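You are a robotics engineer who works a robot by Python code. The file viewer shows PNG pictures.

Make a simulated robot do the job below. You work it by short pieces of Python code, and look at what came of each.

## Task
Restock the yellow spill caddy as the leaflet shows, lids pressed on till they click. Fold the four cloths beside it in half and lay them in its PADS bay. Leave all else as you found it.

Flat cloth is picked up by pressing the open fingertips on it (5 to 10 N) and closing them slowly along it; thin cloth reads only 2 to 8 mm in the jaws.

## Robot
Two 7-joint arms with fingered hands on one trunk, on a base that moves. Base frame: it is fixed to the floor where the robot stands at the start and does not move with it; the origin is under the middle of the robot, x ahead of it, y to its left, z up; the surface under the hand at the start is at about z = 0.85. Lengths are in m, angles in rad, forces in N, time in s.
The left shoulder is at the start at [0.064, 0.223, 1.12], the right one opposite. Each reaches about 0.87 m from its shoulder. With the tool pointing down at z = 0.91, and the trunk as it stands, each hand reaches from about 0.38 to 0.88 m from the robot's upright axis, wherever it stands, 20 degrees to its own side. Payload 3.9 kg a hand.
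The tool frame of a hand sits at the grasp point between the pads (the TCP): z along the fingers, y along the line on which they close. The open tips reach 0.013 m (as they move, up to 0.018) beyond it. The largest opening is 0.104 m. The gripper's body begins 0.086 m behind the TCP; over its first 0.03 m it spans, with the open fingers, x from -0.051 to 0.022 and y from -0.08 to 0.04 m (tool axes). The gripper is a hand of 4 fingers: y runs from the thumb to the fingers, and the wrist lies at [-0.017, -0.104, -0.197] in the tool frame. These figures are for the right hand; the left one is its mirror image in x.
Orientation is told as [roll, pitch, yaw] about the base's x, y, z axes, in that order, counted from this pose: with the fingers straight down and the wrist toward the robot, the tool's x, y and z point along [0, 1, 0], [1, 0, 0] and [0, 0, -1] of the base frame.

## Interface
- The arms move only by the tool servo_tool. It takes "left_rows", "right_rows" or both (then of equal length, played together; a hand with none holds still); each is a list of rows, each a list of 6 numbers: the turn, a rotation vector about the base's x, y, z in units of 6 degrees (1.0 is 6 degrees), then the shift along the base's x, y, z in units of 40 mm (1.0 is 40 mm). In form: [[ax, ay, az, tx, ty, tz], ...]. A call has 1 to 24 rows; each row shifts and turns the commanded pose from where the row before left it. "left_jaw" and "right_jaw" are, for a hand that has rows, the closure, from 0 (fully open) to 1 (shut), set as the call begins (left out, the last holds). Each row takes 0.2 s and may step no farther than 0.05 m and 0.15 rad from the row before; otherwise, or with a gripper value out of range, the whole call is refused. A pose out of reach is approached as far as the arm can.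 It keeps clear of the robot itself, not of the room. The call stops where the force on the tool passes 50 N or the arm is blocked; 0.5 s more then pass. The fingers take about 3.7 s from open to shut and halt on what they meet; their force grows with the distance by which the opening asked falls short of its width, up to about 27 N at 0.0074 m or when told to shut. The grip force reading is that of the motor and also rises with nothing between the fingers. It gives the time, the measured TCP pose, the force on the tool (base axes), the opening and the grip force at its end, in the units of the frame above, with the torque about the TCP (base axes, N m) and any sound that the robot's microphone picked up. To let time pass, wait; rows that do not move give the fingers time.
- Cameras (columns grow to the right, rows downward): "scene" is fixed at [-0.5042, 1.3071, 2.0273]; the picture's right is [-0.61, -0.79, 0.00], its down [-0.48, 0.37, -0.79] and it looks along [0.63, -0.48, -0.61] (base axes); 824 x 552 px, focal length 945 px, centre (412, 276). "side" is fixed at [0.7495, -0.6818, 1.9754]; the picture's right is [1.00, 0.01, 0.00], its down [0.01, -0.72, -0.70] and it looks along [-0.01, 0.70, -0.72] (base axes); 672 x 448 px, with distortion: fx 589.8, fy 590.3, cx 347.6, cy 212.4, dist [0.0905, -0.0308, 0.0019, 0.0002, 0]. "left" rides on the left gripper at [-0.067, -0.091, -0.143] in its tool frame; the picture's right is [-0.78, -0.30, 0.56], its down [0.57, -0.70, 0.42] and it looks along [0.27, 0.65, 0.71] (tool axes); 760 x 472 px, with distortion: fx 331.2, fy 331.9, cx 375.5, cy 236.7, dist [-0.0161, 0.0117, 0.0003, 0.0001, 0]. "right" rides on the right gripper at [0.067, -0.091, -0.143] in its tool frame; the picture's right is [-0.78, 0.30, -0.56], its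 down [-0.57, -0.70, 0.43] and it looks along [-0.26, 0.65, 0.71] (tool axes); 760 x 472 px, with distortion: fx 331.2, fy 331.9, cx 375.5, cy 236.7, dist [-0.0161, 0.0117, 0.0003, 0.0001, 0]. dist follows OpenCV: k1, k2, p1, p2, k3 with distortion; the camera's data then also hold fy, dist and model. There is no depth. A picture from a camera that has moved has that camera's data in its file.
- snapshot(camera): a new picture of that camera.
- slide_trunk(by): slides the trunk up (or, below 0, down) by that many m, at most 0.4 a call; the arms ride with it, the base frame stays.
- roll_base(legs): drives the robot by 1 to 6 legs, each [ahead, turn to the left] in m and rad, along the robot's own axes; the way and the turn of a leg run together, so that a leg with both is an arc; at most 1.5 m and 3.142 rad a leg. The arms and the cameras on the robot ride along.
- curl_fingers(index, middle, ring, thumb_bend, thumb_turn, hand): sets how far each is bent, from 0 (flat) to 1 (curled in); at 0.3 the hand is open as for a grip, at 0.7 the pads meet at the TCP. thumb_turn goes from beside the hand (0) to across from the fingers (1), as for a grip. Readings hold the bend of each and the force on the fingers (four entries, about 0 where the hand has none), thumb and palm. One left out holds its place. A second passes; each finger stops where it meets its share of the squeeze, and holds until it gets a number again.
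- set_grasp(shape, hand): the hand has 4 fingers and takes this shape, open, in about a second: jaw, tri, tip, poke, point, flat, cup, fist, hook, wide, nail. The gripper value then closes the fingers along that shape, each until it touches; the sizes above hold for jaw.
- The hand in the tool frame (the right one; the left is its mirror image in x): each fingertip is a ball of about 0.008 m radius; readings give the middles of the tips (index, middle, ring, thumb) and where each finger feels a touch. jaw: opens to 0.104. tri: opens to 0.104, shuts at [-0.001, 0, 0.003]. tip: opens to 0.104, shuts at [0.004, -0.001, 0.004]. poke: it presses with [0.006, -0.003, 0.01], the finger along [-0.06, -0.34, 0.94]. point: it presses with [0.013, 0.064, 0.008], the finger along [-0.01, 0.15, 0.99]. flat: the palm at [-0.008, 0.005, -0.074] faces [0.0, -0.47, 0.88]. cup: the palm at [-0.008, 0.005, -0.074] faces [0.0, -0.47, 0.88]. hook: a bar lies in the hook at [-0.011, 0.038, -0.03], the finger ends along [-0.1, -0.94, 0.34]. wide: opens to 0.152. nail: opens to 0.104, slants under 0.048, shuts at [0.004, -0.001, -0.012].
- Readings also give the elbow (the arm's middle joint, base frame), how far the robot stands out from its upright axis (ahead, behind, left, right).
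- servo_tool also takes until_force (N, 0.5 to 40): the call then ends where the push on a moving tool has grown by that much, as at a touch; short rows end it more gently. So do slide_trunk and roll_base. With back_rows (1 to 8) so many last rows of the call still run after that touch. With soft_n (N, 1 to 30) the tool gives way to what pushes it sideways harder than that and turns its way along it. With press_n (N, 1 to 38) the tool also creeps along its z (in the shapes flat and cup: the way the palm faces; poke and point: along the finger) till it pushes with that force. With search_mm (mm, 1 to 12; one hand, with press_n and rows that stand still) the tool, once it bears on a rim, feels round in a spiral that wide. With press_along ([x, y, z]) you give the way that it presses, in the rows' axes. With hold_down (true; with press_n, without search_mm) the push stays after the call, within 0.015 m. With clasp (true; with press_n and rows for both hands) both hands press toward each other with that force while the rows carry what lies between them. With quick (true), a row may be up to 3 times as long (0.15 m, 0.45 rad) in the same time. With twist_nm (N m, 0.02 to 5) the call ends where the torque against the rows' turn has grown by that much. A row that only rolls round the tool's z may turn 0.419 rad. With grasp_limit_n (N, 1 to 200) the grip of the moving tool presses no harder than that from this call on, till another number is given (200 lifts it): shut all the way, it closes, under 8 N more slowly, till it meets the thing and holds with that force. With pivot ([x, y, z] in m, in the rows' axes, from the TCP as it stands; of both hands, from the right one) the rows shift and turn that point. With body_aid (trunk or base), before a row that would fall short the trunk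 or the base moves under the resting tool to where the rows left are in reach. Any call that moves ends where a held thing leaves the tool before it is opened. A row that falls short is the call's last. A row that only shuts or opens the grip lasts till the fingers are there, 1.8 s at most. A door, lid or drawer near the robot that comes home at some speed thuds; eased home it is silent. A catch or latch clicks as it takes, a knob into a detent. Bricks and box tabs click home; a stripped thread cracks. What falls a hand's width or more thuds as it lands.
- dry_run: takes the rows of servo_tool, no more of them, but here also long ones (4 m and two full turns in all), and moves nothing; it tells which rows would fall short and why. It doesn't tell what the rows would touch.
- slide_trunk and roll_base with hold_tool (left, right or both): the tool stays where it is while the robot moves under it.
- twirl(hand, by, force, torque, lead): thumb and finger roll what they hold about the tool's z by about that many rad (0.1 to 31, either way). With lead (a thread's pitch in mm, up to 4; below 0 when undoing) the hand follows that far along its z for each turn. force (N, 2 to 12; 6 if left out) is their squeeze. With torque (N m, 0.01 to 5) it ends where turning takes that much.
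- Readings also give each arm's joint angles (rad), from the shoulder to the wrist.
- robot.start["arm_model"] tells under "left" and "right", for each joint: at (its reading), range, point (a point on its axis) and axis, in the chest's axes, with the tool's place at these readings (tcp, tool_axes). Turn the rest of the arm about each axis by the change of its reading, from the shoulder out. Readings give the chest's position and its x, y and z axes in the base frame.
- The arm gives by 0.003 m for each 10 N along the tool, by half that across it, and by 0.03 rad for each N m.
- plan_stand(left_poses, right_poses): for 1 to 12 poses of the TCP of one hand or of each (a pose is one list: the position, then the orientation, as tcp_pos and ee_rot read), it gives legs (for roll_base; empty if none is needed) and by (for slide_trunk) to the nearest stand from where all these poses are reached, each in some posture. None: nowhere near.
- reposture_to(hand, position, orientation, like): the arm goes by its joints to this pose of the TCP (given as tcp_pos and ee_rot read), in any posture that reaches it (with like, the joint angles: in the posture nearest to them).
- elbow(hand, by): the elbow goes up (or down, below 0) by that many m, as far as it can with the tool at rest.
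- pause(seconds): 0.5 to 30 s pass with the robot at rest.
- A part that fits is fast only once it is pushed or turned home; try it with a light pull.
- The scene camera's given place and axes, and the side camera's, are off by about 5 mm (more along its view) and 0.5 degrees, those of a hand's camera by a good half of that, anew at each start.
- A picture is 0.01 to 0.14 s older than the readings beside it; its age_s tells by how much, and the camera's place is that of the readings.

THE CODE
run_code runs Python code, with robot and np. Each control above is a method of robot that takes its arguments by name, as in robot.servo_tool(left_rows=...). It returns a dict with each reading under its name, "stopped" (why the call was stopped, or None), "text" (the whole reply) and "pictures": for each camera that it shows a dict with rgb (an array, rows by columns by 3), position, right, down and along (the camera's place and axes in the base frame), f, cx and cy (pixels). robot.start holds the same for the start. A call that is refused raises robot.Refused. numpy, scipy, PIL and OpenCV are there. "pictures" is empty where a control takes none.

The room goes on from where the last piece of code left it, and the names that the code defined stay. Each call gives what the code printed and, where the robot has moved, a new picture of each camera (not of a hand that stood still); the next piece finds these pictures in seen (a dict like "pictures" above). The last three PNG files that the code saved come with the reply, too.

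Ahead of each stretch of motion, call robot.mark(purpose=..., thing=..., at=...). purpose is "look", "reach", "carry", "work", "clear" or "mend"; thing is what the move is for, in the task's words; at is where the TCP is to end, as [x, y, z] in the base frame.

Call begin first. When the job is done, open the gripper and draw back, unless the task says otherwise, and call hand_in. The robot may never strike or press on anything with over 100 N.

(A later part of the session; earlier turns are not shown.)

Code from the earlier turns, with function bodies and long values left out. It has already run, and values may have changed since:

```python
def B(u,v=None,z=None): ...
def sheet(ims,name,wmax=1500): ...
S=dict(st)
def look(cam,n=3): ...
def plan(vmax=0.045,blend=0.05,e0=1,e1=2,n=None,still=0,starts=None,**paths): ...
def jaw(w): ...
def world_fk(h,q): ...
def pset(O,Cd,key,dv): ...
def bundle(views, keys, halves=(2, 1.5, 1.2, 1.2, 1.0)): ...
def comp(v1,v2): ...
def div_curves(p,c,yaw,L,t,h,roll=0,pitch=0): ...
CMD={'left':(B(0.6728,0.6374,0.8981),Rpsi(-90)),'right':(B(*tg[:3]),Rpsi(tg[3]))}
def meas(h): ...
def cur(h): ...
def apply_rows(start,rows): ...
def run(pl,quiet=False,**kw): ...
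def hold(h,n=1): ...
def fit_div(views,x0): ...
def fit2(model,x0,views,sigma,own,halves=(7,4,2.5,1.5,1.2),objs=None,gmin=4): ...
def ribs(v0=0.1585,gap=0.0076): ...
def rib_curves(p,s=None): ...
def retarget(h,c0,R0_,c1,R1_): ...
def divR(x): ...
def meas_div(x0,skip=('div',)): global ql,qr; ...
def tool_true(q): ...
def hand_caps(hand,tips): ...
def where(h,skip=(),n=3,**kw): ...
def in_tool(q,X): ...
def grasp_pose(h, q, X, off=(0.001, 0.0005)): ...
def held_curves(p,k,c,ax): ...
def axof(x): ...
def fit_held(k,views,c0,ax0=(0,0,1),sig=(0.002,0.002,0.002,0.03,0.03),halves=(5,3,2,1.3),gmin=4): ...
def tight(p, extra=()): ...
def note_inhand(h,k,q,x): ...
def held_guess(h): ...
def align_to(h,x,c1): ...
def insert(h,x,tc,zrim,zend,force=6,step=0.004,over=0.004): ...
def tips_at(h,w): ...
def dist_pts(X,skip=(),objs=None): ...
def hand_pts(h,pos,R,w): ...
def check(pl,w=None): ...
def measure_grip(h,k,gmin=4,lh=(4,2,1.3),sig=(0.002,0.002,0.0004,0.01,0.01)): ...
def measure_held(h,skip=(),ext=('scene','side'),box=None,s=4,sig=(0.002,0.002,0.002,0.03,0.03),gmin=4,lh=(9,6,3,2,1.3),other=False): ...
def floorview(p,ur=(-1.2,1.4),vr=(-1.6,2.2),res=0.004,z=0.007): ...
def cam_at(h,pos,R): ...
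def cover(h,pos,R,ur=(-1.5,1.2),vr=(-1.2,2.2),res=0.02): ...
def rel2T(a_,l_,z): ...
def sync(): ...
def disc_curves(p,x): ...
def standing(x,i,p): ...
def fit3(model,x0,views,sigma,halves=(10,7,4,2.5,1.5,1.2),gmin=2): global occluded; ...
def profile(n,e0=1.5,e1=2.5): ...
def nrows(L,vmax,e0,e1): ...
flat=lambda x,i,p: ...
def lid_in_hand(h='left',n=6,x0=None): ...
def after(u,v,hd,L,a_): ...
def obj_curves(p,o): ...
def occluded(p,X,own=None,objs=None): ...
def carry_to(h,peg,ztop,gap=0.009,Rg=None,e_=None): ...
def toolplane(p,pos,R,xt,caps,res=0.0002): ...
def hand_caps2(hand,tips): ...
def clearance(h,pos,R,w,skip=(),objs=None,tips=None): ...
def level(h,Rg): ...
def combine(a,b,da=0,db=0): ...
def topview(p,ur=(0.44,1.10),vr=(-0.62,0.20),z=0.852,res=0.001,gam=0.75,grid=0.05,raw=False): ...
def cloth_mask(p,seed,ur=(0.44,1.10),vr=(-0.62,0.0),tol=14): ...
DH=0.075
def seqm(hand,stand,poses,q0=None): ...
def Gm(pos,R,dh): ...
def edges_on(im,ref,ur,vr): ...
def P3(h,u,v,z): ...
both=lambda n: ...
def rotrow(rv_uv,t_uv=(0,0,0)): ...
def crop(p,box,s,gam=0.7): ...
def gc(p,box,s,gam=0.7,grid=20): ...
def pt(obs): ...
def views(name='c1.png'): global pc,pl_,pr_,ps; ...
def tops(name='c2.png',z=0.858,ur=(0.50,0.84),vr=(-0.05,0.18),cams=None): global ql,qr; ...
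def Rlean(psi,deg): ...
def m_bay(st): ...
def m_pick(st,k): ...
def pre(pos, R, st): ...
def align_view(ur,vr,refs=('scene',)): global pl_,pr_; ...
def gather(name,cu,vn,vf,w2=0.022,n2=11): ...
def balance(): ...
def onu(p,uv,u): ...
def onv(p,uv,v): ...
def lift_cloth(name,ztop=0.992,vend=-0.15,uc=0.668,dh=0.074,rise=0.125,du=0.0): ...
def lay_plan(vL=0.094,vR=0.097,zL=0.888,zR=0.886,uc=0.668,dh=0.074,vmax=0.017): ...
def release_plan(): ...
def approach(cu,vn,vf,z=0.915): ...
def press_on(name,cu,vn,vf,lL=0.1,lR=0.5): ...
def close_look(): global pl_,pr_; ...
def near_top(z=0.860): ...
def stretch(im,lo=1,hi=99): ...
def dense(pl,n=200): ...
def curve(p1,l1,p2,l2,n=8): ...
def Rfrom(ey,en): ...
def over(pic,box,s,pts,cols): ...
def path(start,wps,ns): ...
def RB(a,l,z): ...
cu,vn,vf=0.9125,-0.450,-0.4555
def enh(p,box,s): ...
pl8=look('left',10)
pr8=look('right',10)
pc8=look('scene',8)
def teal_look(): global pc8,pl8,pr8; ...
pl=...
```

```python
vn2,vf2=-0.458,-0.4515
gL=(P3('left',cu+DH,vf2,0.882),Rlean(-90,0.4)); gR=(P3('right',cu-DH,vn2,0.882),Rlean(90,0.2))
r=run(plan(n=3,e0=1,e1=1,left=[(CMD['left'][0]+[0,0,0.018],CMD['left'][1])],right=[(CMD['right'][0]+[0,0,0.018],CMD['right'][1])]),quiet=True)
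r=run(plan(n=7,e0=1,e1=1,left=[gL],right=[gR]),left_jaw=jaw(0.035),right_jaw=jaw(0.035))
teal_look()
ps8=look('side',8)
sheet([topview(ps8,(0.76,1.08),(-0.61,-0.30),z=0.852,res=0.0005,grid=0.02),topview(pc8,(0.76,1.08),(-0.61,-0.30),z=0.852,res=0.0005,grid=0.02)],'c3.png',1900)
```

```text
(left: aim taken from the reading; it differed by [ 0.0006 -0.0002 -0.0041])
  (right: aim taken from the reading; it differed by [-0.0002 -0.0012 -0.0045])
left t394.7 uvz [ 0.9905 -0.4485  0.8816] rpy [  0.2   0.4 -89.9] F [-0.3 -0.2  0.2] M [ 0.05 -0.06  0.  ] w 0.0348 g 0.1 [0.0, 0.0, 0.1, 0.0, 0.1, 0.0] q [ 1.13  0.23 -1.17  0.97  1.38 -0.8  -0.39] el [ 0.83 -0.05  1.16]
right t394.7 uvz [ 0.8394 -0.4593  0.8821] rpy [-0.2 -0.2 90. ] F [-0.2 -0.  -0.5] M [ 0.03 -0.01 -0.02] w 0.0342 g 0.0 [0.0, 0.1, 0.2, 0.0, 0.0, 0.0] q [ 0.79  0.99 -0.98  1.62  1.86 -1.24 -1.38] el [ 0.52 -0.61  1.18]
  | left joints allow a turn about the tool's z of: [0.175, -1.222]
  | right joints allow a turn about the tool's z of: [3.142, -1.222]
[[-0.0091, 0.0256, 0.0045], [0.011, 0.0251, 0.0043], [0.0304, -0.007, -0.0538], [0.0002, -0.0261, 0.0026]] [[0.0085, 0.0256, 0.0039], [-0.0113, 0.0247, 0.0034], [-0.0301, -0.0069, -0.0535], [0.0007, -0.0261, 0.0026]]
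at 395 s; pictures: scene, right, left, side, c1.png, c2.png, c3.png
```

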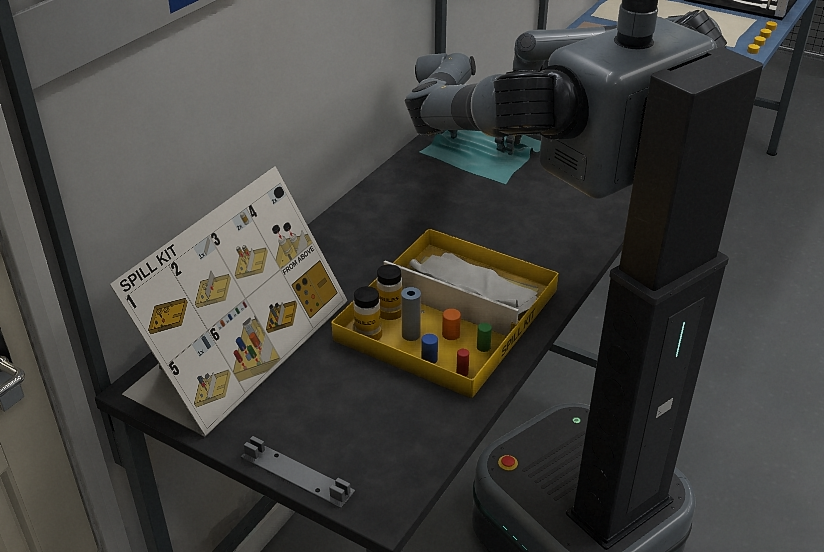

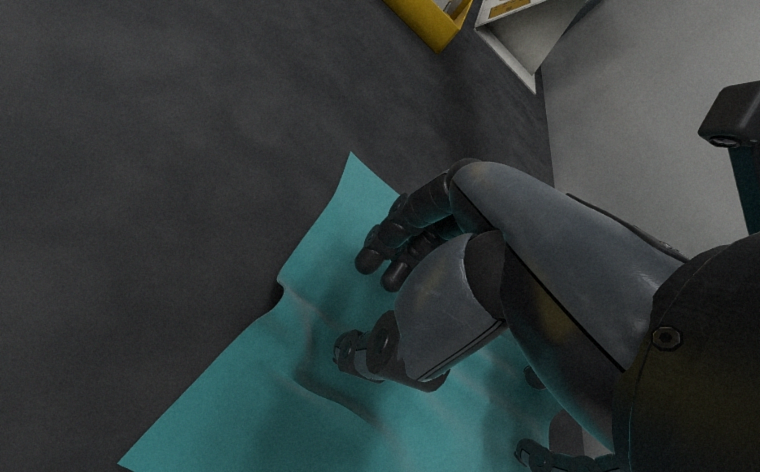

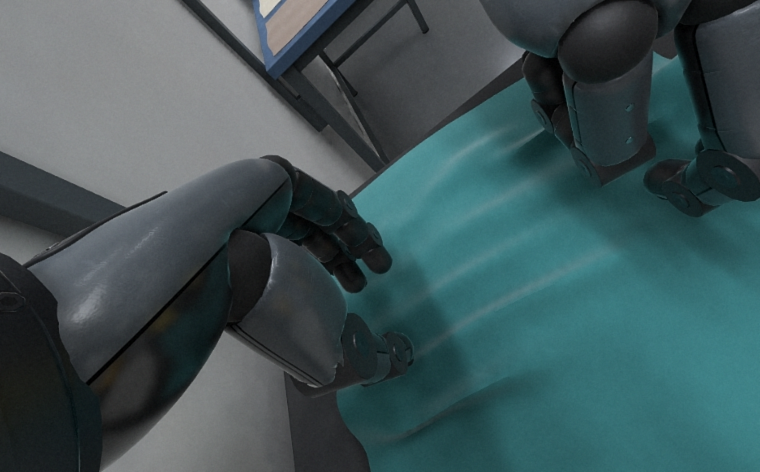

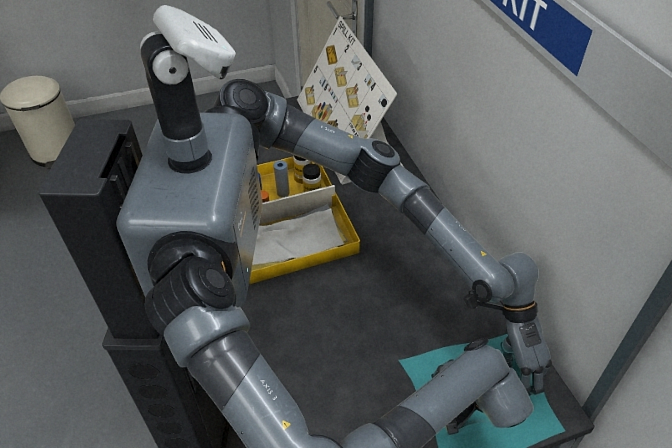

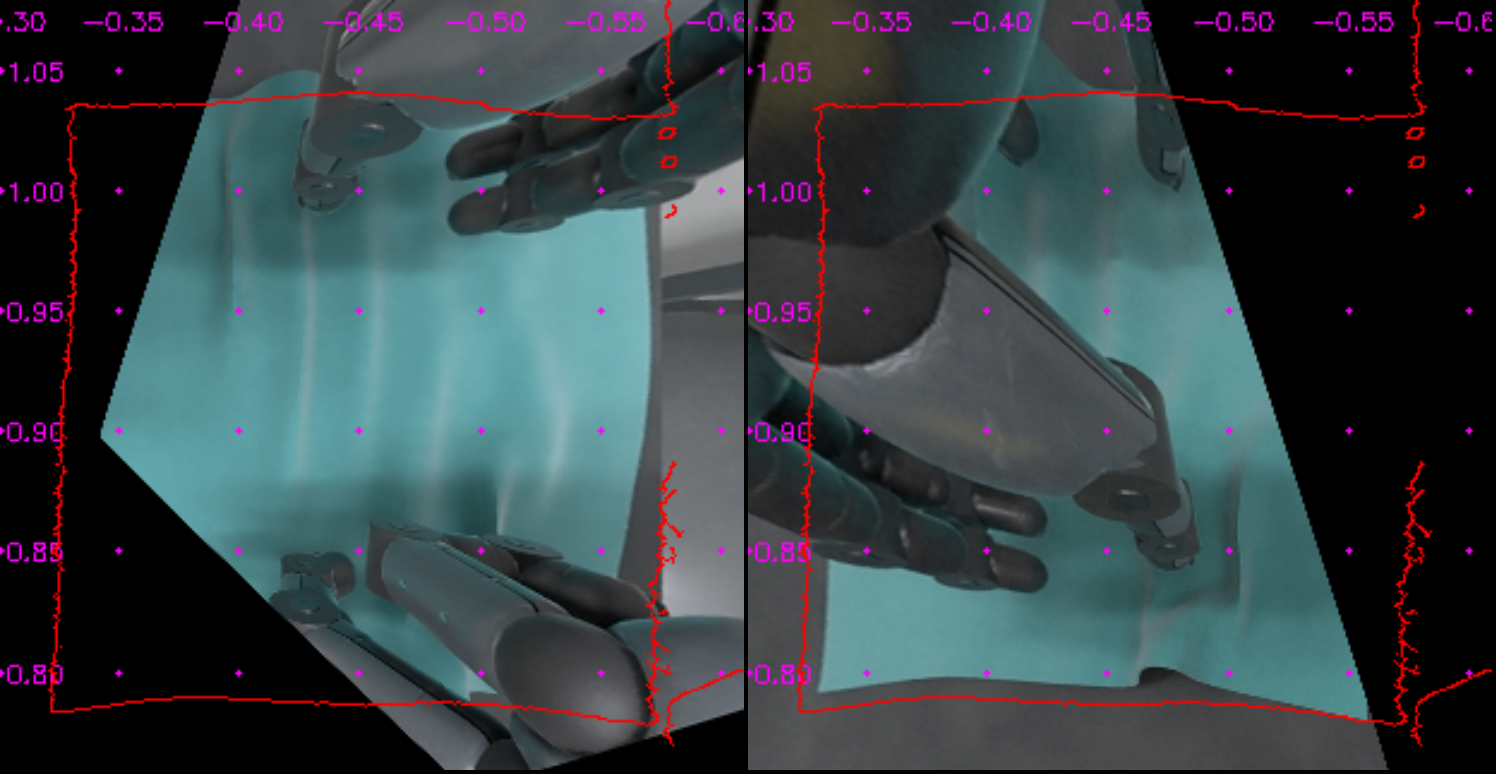

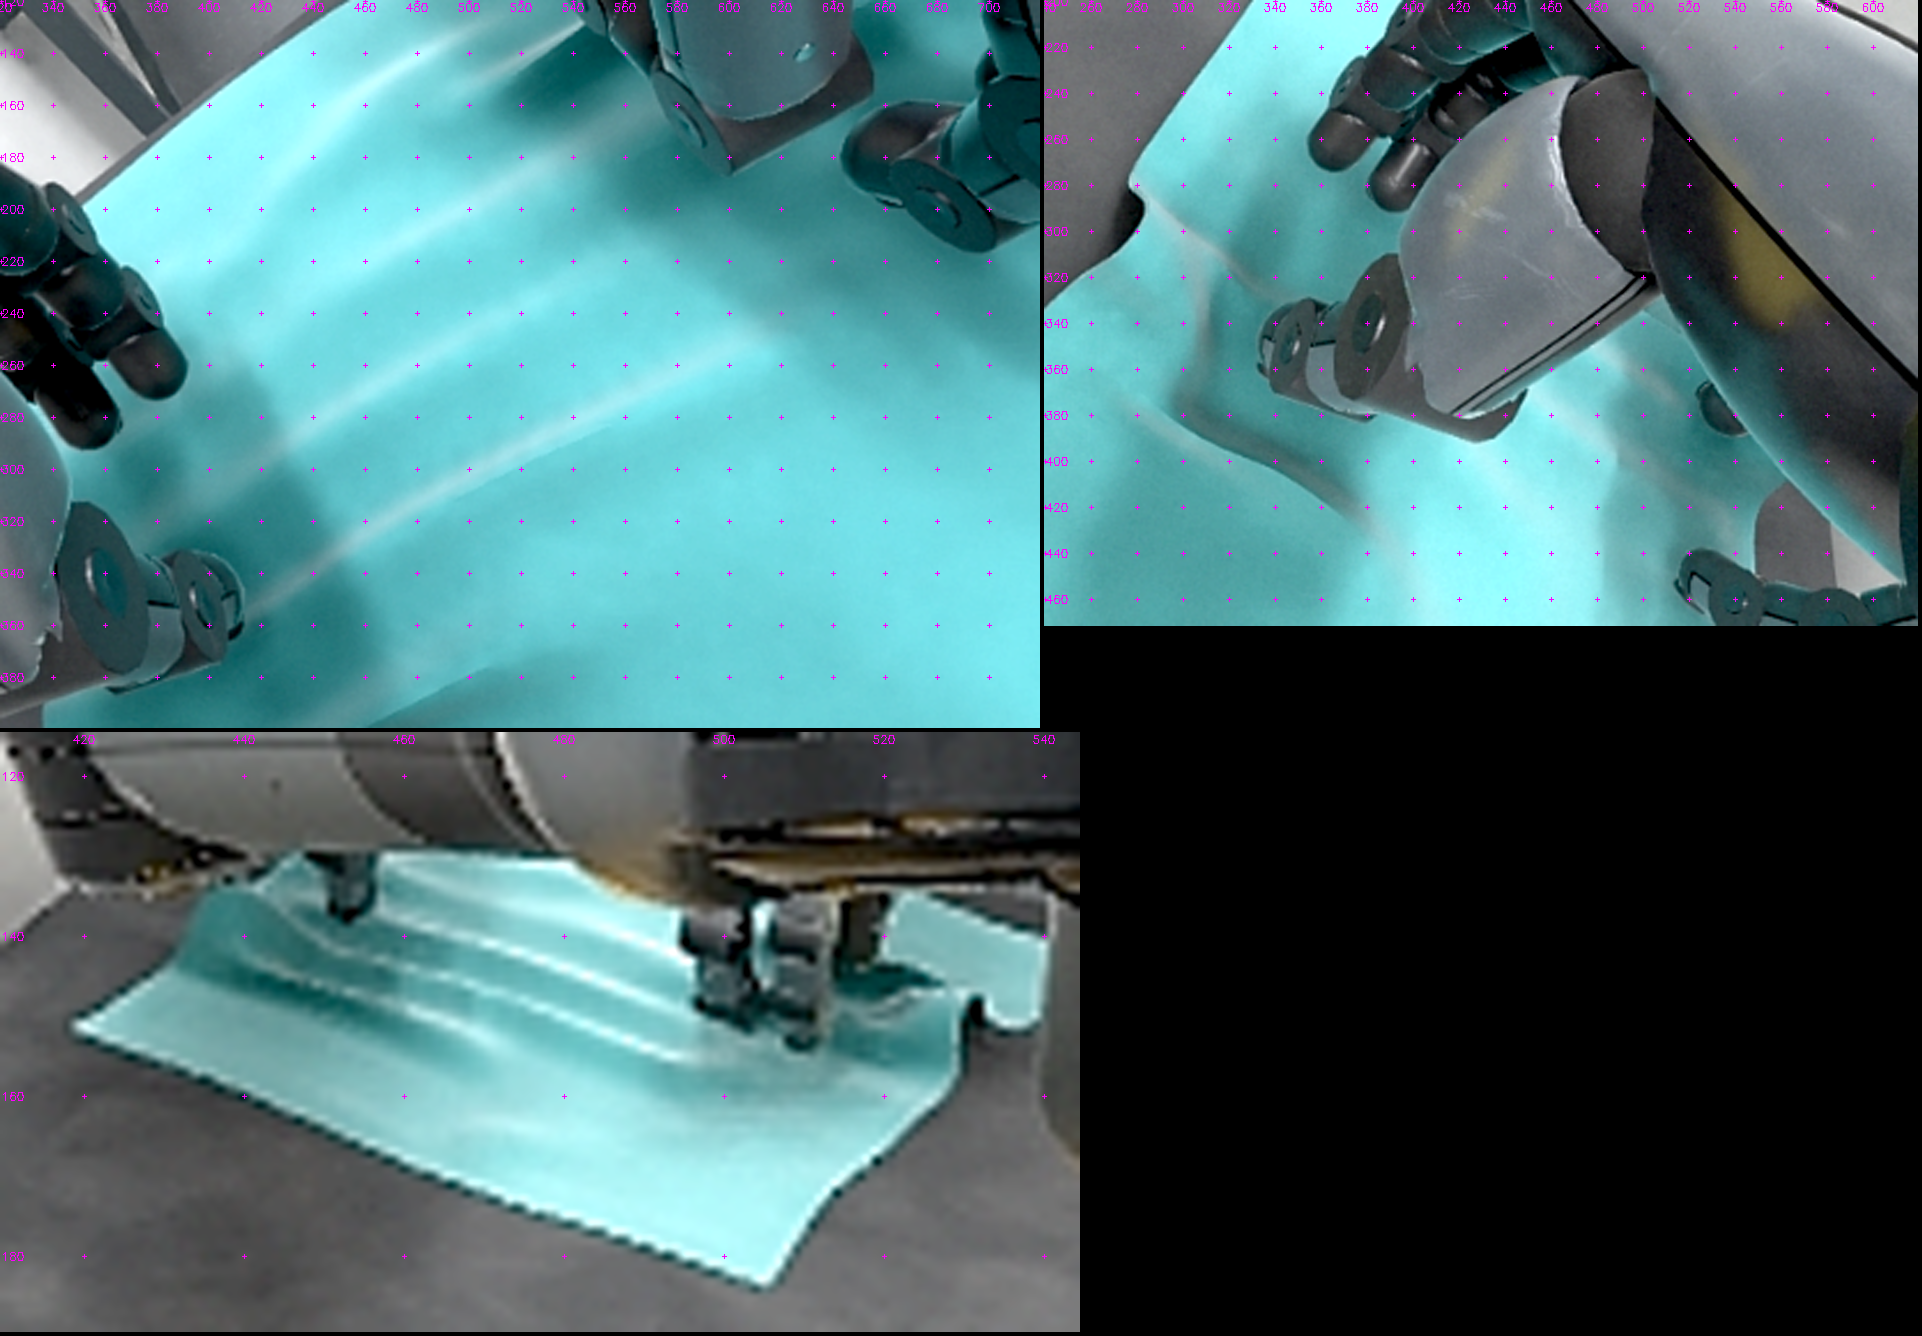

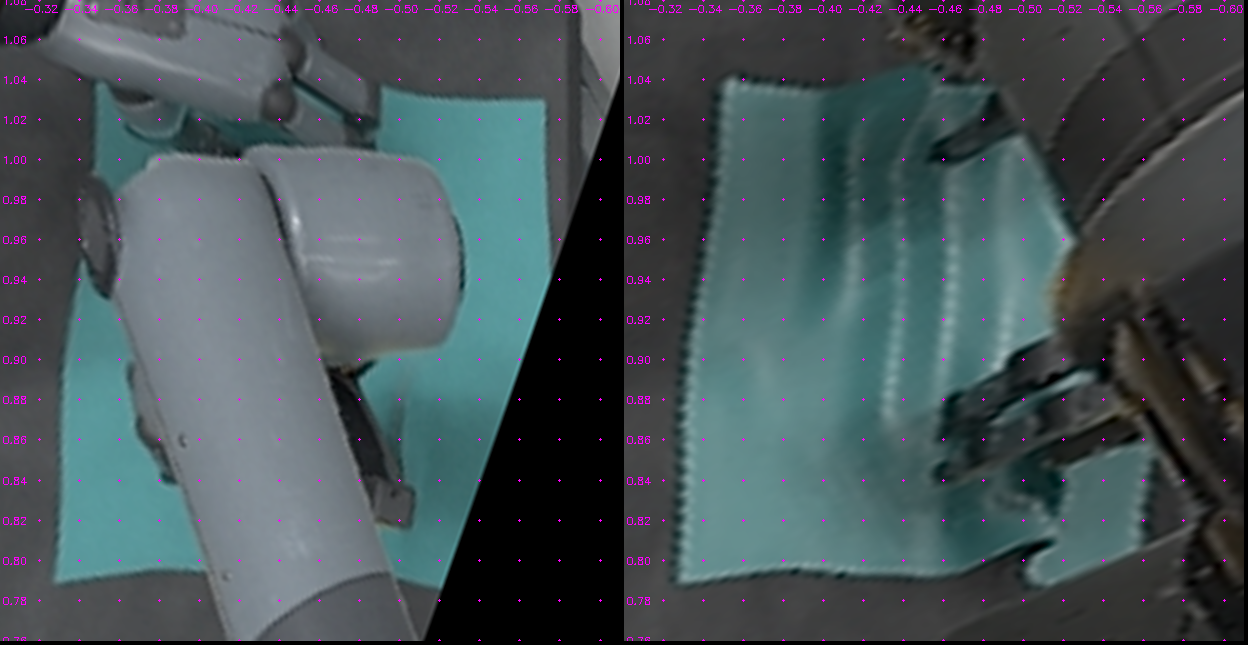

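```python
robot.mark(purpose='reach',thing='teal cloth',at=list(map(float,B(cu,-0.4585,0.863))))
r=press_on('teal',cu,-0.461,-0.456,lL=0.0,lR=0.3)
teal_look()
```

```text
left t395.4 uvz [ 0.9892 -0.4522  0.8708] rpy [ -0.3   0.1 -90. ] F [-0.2 -0.2  0.3] M [ 0.04 -0.06  0.  ] w 0.0348 g 0.0 [0.1, 0.1, 0.0, 0.1, 0.0, 0.0] q [ 1.13  0.19 -1.16  0.9   1.4  -0.78 -0.44] el [ 0.82 -0.06  1.16]
right t395.4 uvz [ 0.8396 -0.4623  0.8705] rpy [-0.2 -0.2 90. ] F [ 0.   0.  -0.3] M [0.02 0.02 0.02] w 0.0342 g 0.2 [0.0, 0.0, 0.0, 0.0, 0.0, 0.1] q [ 0.78  0.97 -0.98  1.59  1.85 -1.23 -1.4 ] el [ 0.52 -0.6   1.17]
  | left joints allow a turn about the tool's z of: [0.175, -1.222]
  | right joints allow a turn about the tool's z of: [3.142, -1.222]
left t396.8 uvz [ 0.9897 -0.4524  0.8628] rpy [ -0.1   0.2 -90. ] F [0.4 0.1 6.6] M [ 0.19 -0.02 -0.01] w 0.0351 g 0.1 [0.0, 0.1, 0.1, 0.0, 0.0, 0.0] q [ 1.13  0.16 -1.16  0.84  1.41 -0.78 -0.47] el [ 0.82 -0.07  1.16]
right t396.8 uvz [ 0.8396 -0.462   0.8651] rpy [-0.3  0.  90. ] F [-1.1 -0.9  7.3] M [-0.09  0.04 -0.01] w 0.0348 g 0.0 [0.0, 0.0, 0.0, 0.0, 0.1, 0.0] q [ 0.78  0.96 -0.99  1.58  1.84 -1.23 -1.41] el [ 0.52 -0.6   1.17]
  | left joints allow a turn about the tool's z of: [0.175, -1.222]
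  | right joints allow a turn about the tool's z of: [3.491, -1.047]
  (left: aim taken from the reading; it differed by [-0.0008  0.0006 -0.0072])
  (right: aim taken from the reading; it differed by [ 0.0001  0.001  -0.0049])
{'left': np.float64(0.02272611265974017), 'right': np.float64(-0.013202925704870604)}
[[-0.0091, 0.0256, 0.0045], [0.011, 0.0251, 0.0043], [0.0304, -0.007, -0.0538], [0.0002, -0.0261, 0.0026]] [[0.0085, 0.0256, 0.0039], [-0.0113, 0.0247, 0.0034], [-0.0301, -0.0069, -0.0535], [0.0007, -0.0261, 0.0026]]
at 397 s; pictures: scene, right, left, side, c1.png, c2.png
```

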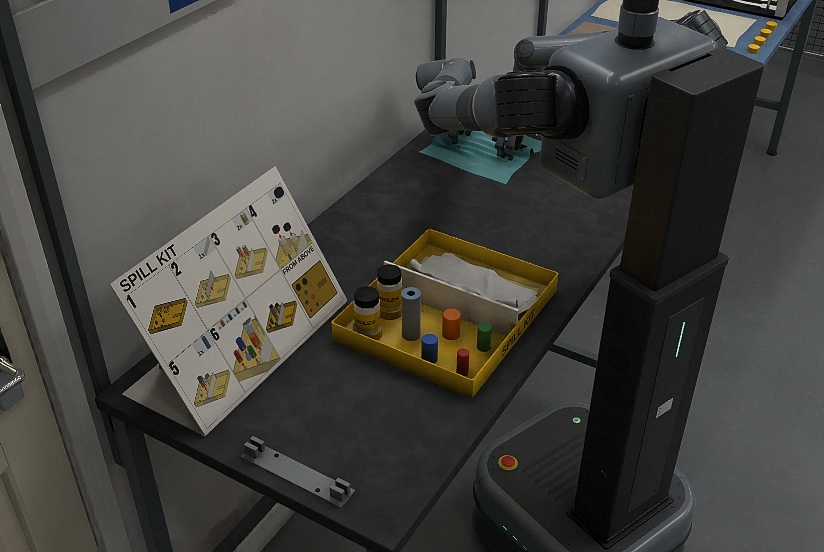

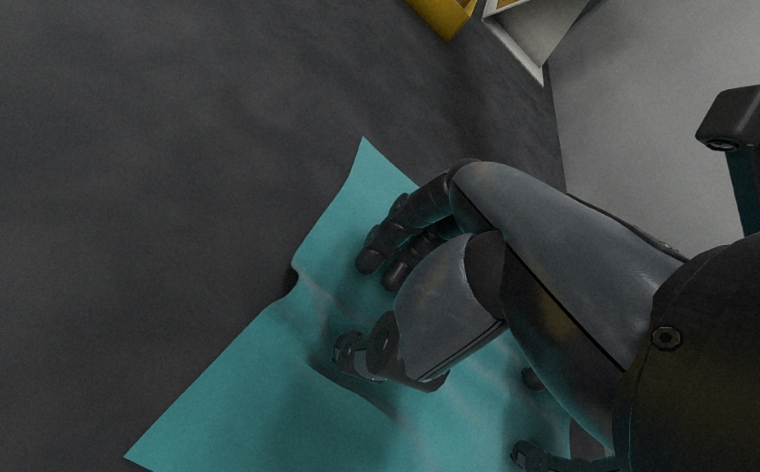

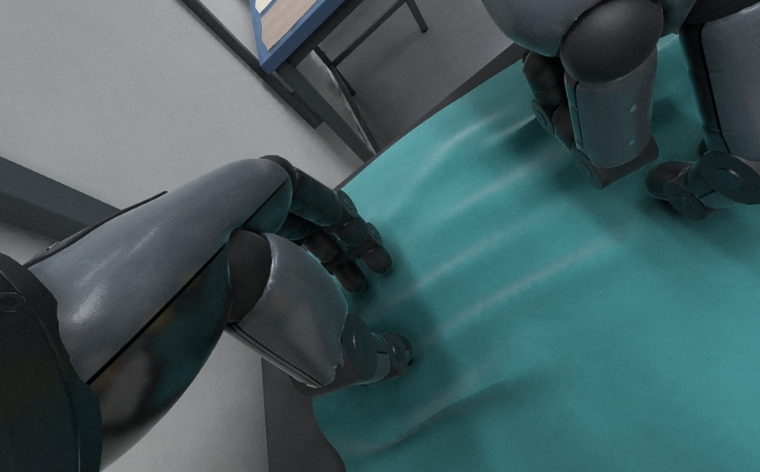

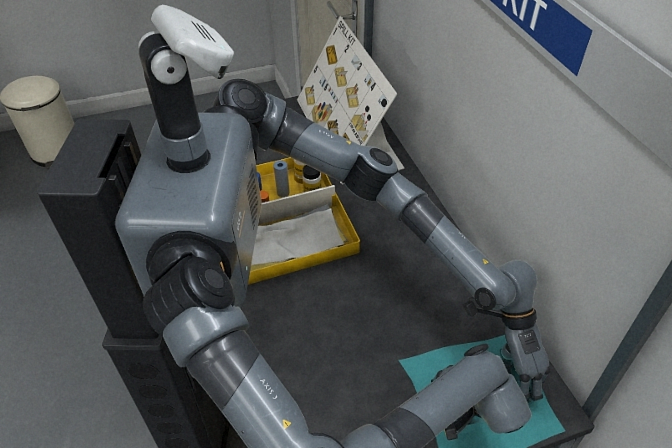

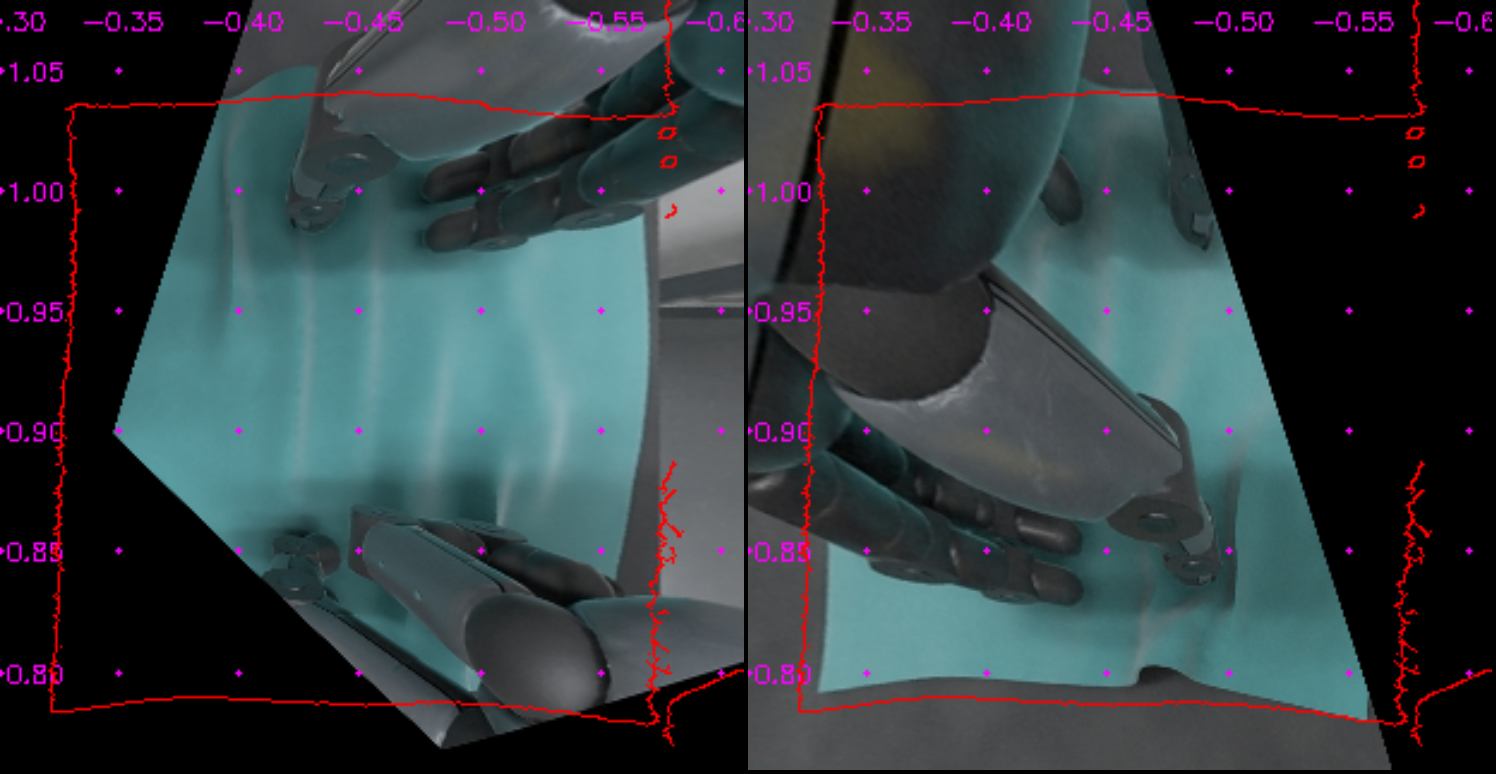

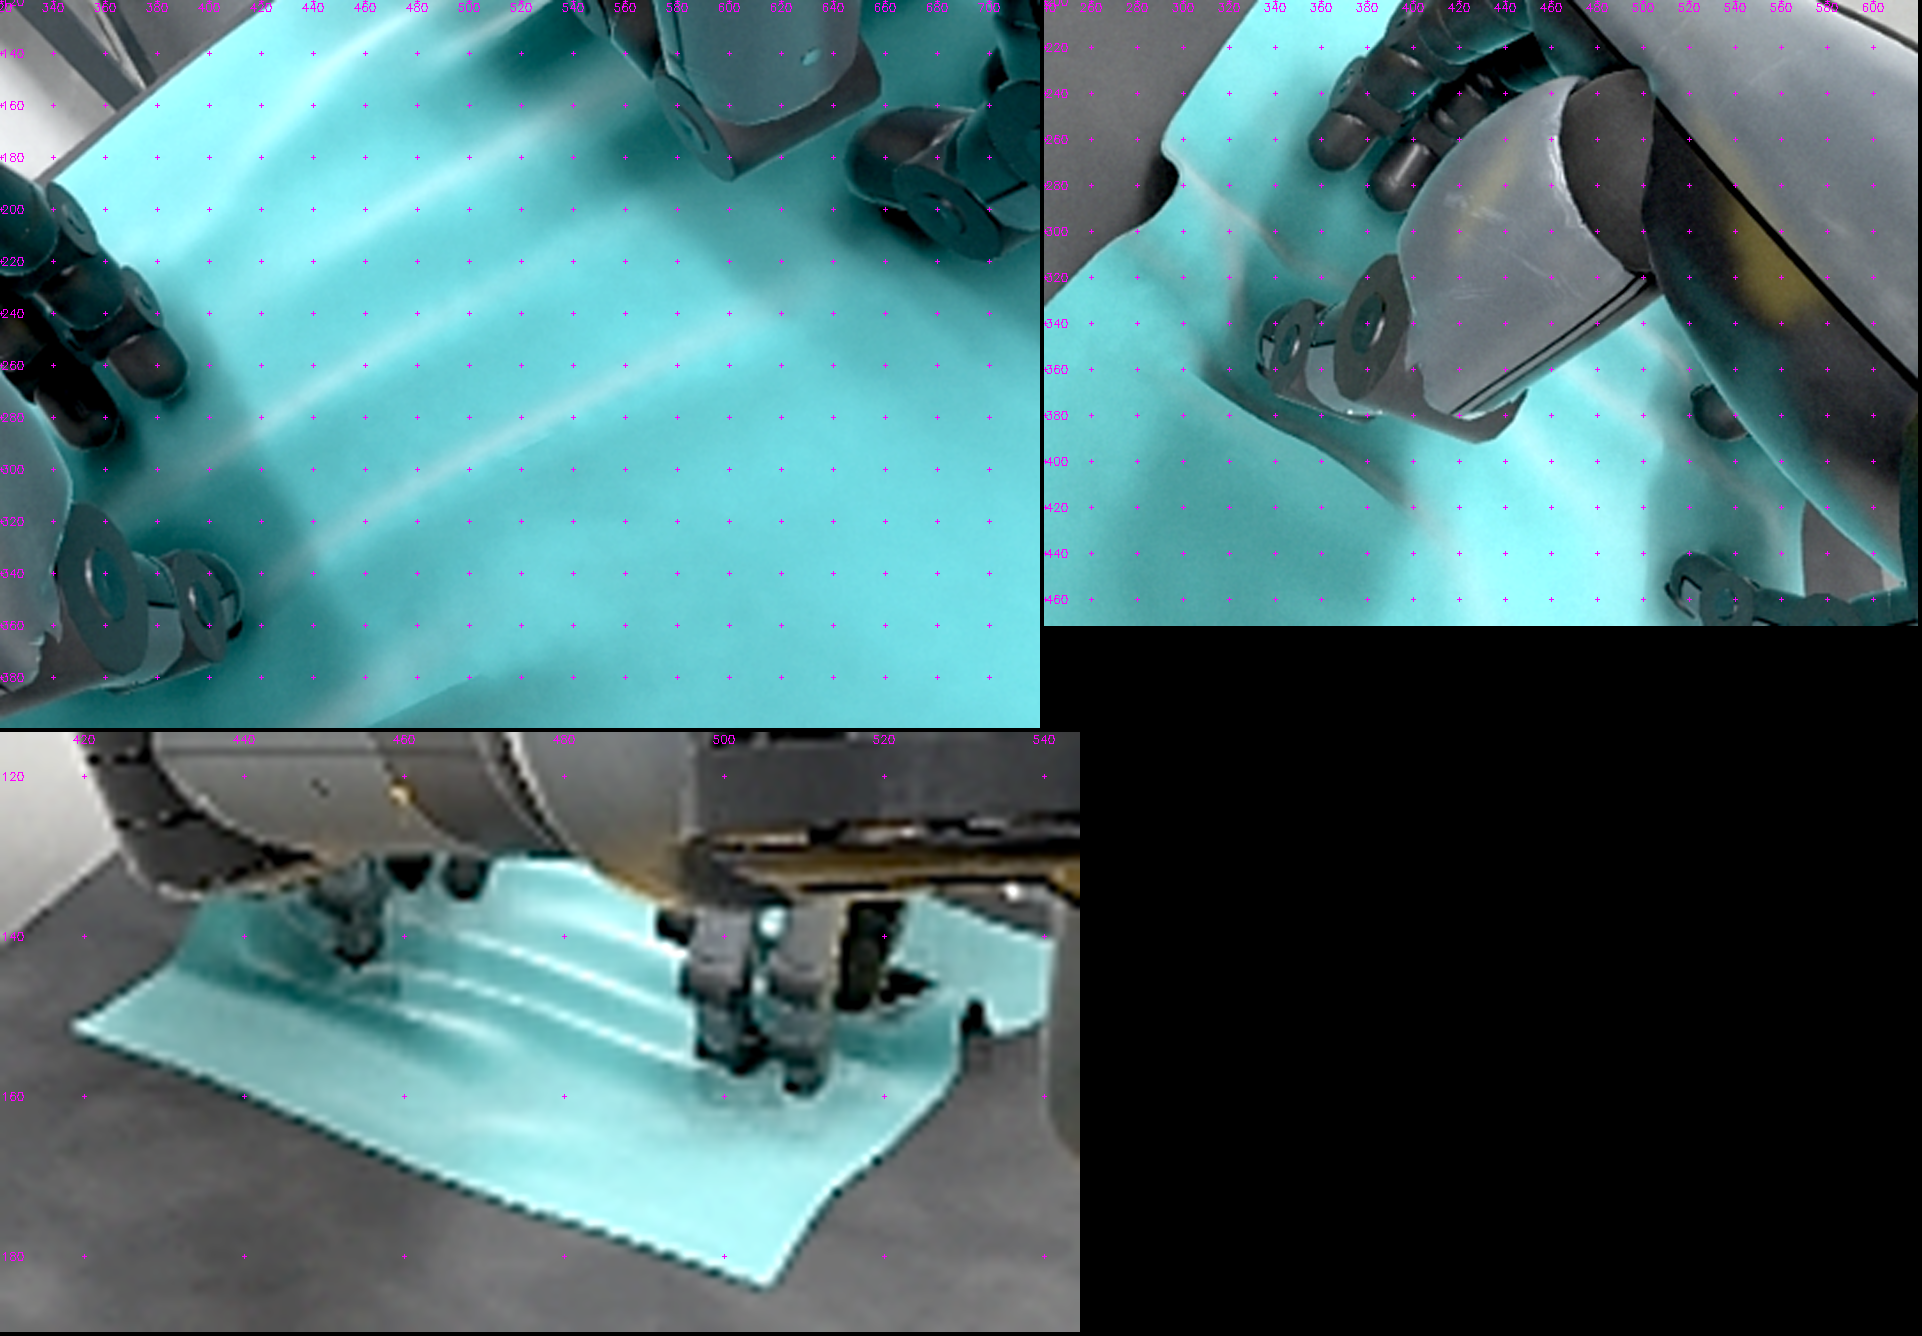

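```python
pl={'left_rows':[rotrow((0.4,0,0))]*2+hold('left',1)['left_rows'],'right_rows':[rotrow((-0.13,0,0))]*2+hold('right',1)['right_rows']}
r=run(pl,press_n=7); b_=balance(); print(b_)
if all(abs(x_)<0.019 for x_ in b_.values()):
    r=run(both(5),press_n=7,left_jaw=jaw(0.015),right_jaw=jaw(0.015),grasp_limit_n=10)
    teal_look()
```

```text
left t398.1 uvz [ 0.9894 -0.4528  0.8631] rpy [ -0.1   0.6 -89.9] F [-0.9 -0.1  9.4] M [ 0.26 -0.07  0.01] w 0.0327 g 0.1 [0.1, 0.0, 0.0, 0.0, 0.1, 0.0] q [ 1.13  0.15 -1.16  0.83  1.41 -0.78 -0.47] el [ 0.82 -0.07  1.16]
right t398.1 uvz [ 0.8394 -0.4601  0.8643] rpy [ 0.1 -0.1 90. ] F [0.5 2.2 5.6] M [ 0.11  0.   -0.05] w 0.0312 g 2.7 [0.1, 0.0, 0.0, 0.0, 0.0, 0.1] q [ 0.78  0.95 -0.99  1.57  1.85 -1.23 -1.41] el [ 0.52 -0.6   1.17]
  | left joints allow a turn about the tool's z of: [0.0, -1.222]
  | right joints allow a turn about the tool's z of: [3.491, -1.047]
  (left: aim taken from the reading; it differed by [-0.0002 -0.0003  0.0003])
  (right: aim taken from the reading; it differed by [-0.0001  0.0019 -0.0008])
{'left': np.float64(0.02441668798343012), 'right': np.float64(0.011433092732155741)}
at 398 s; pictures: scene, right, side
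```

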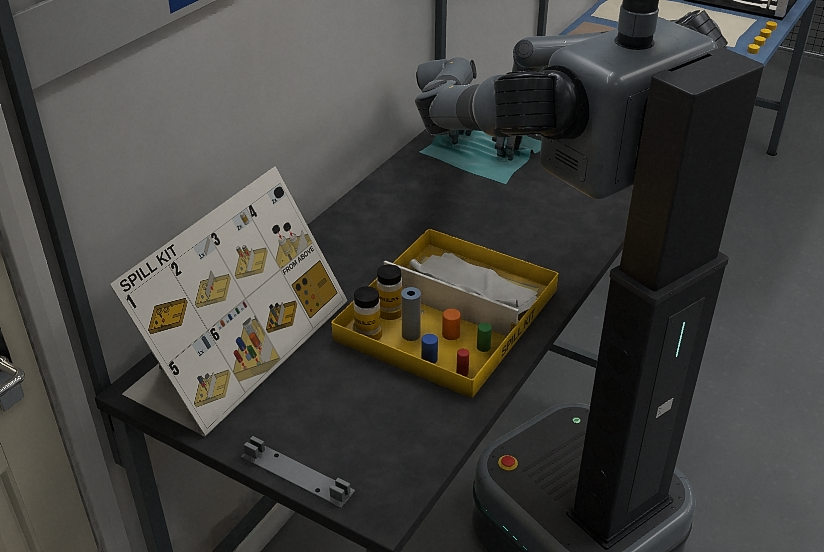

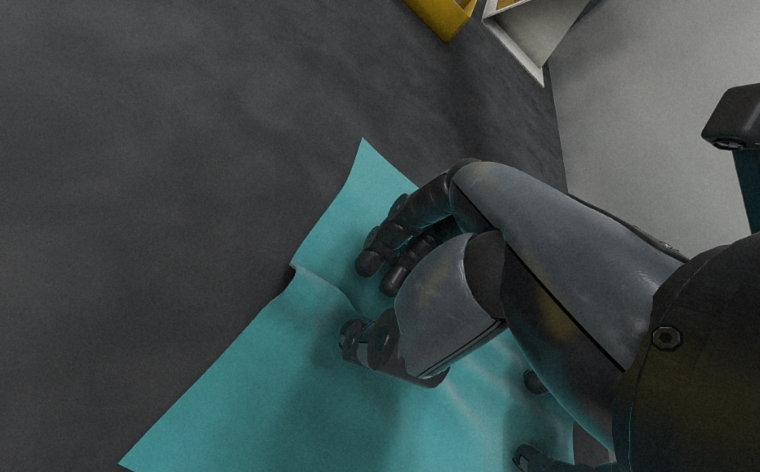

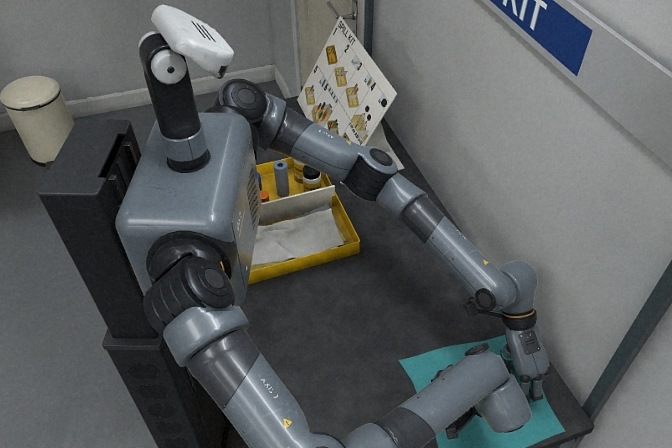

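```python
print(S['left_fingertips'],S['right_fingertips'])
r=run({'left_rows':[rotrow((0.5,0,0))]*2+hold('left',1)['left_rows']},press_n=7); print(balance())
teal_look()
```

```text
[[-0.0091, 0.0256, 0.0045], [0.011, 0.0251, 0.0043], [0.0304, -0.007, -0.0538], [0.0002, -0.0261, 0.0026]] [[0.0087, 0.0235, 0.0045], [-0.0101, 0.0212, 0.0021], [-0.0302, -0.0066, -0.0574], [0.0, -0.0192, 0.0029]]
left t399.2 uvz [ 0.9895 -0.4533  0.8629] rpy [ -0.    1.1 -90. ] F [-0.8 -1.   6.6] M [-0.11 -0.03 -0.01] w 0.036 g 8.8 [0.0, 0.0, 0.0, 0.0, 0.0, 0.1] q [ 1.14  0.14 -1.16  0.82  1.41 -0.79 -0.47] el [ 0.82 -0.07  1.16]
  | left joints allow a turn about the tool's z of: [0.0, -1.222]
  (left: aim taken from the reading; it differed by [ 0.0001 -0.0006 -0.0002])
{'left': np.float64(-0.022242583816433695), 'right': np.float64(-0.0018129969416325515)}
[[-0.0084, 0.0259, 0.0036], [0.011, 0.0251, 0.0043], [0.0304, -0.007, -0.0538], [0.0002, -0.0261, 0.0026]] [[0.0088, 0.0211, 0.0034], [-0.0114, 0.0215, 0.0041], [-0.0295, -0.0057, -0.0565], [-0.0002, -0.0211, 0.0021]]
at 399 s; pictures: scene, right, left, side, c1.png, c2.png
```

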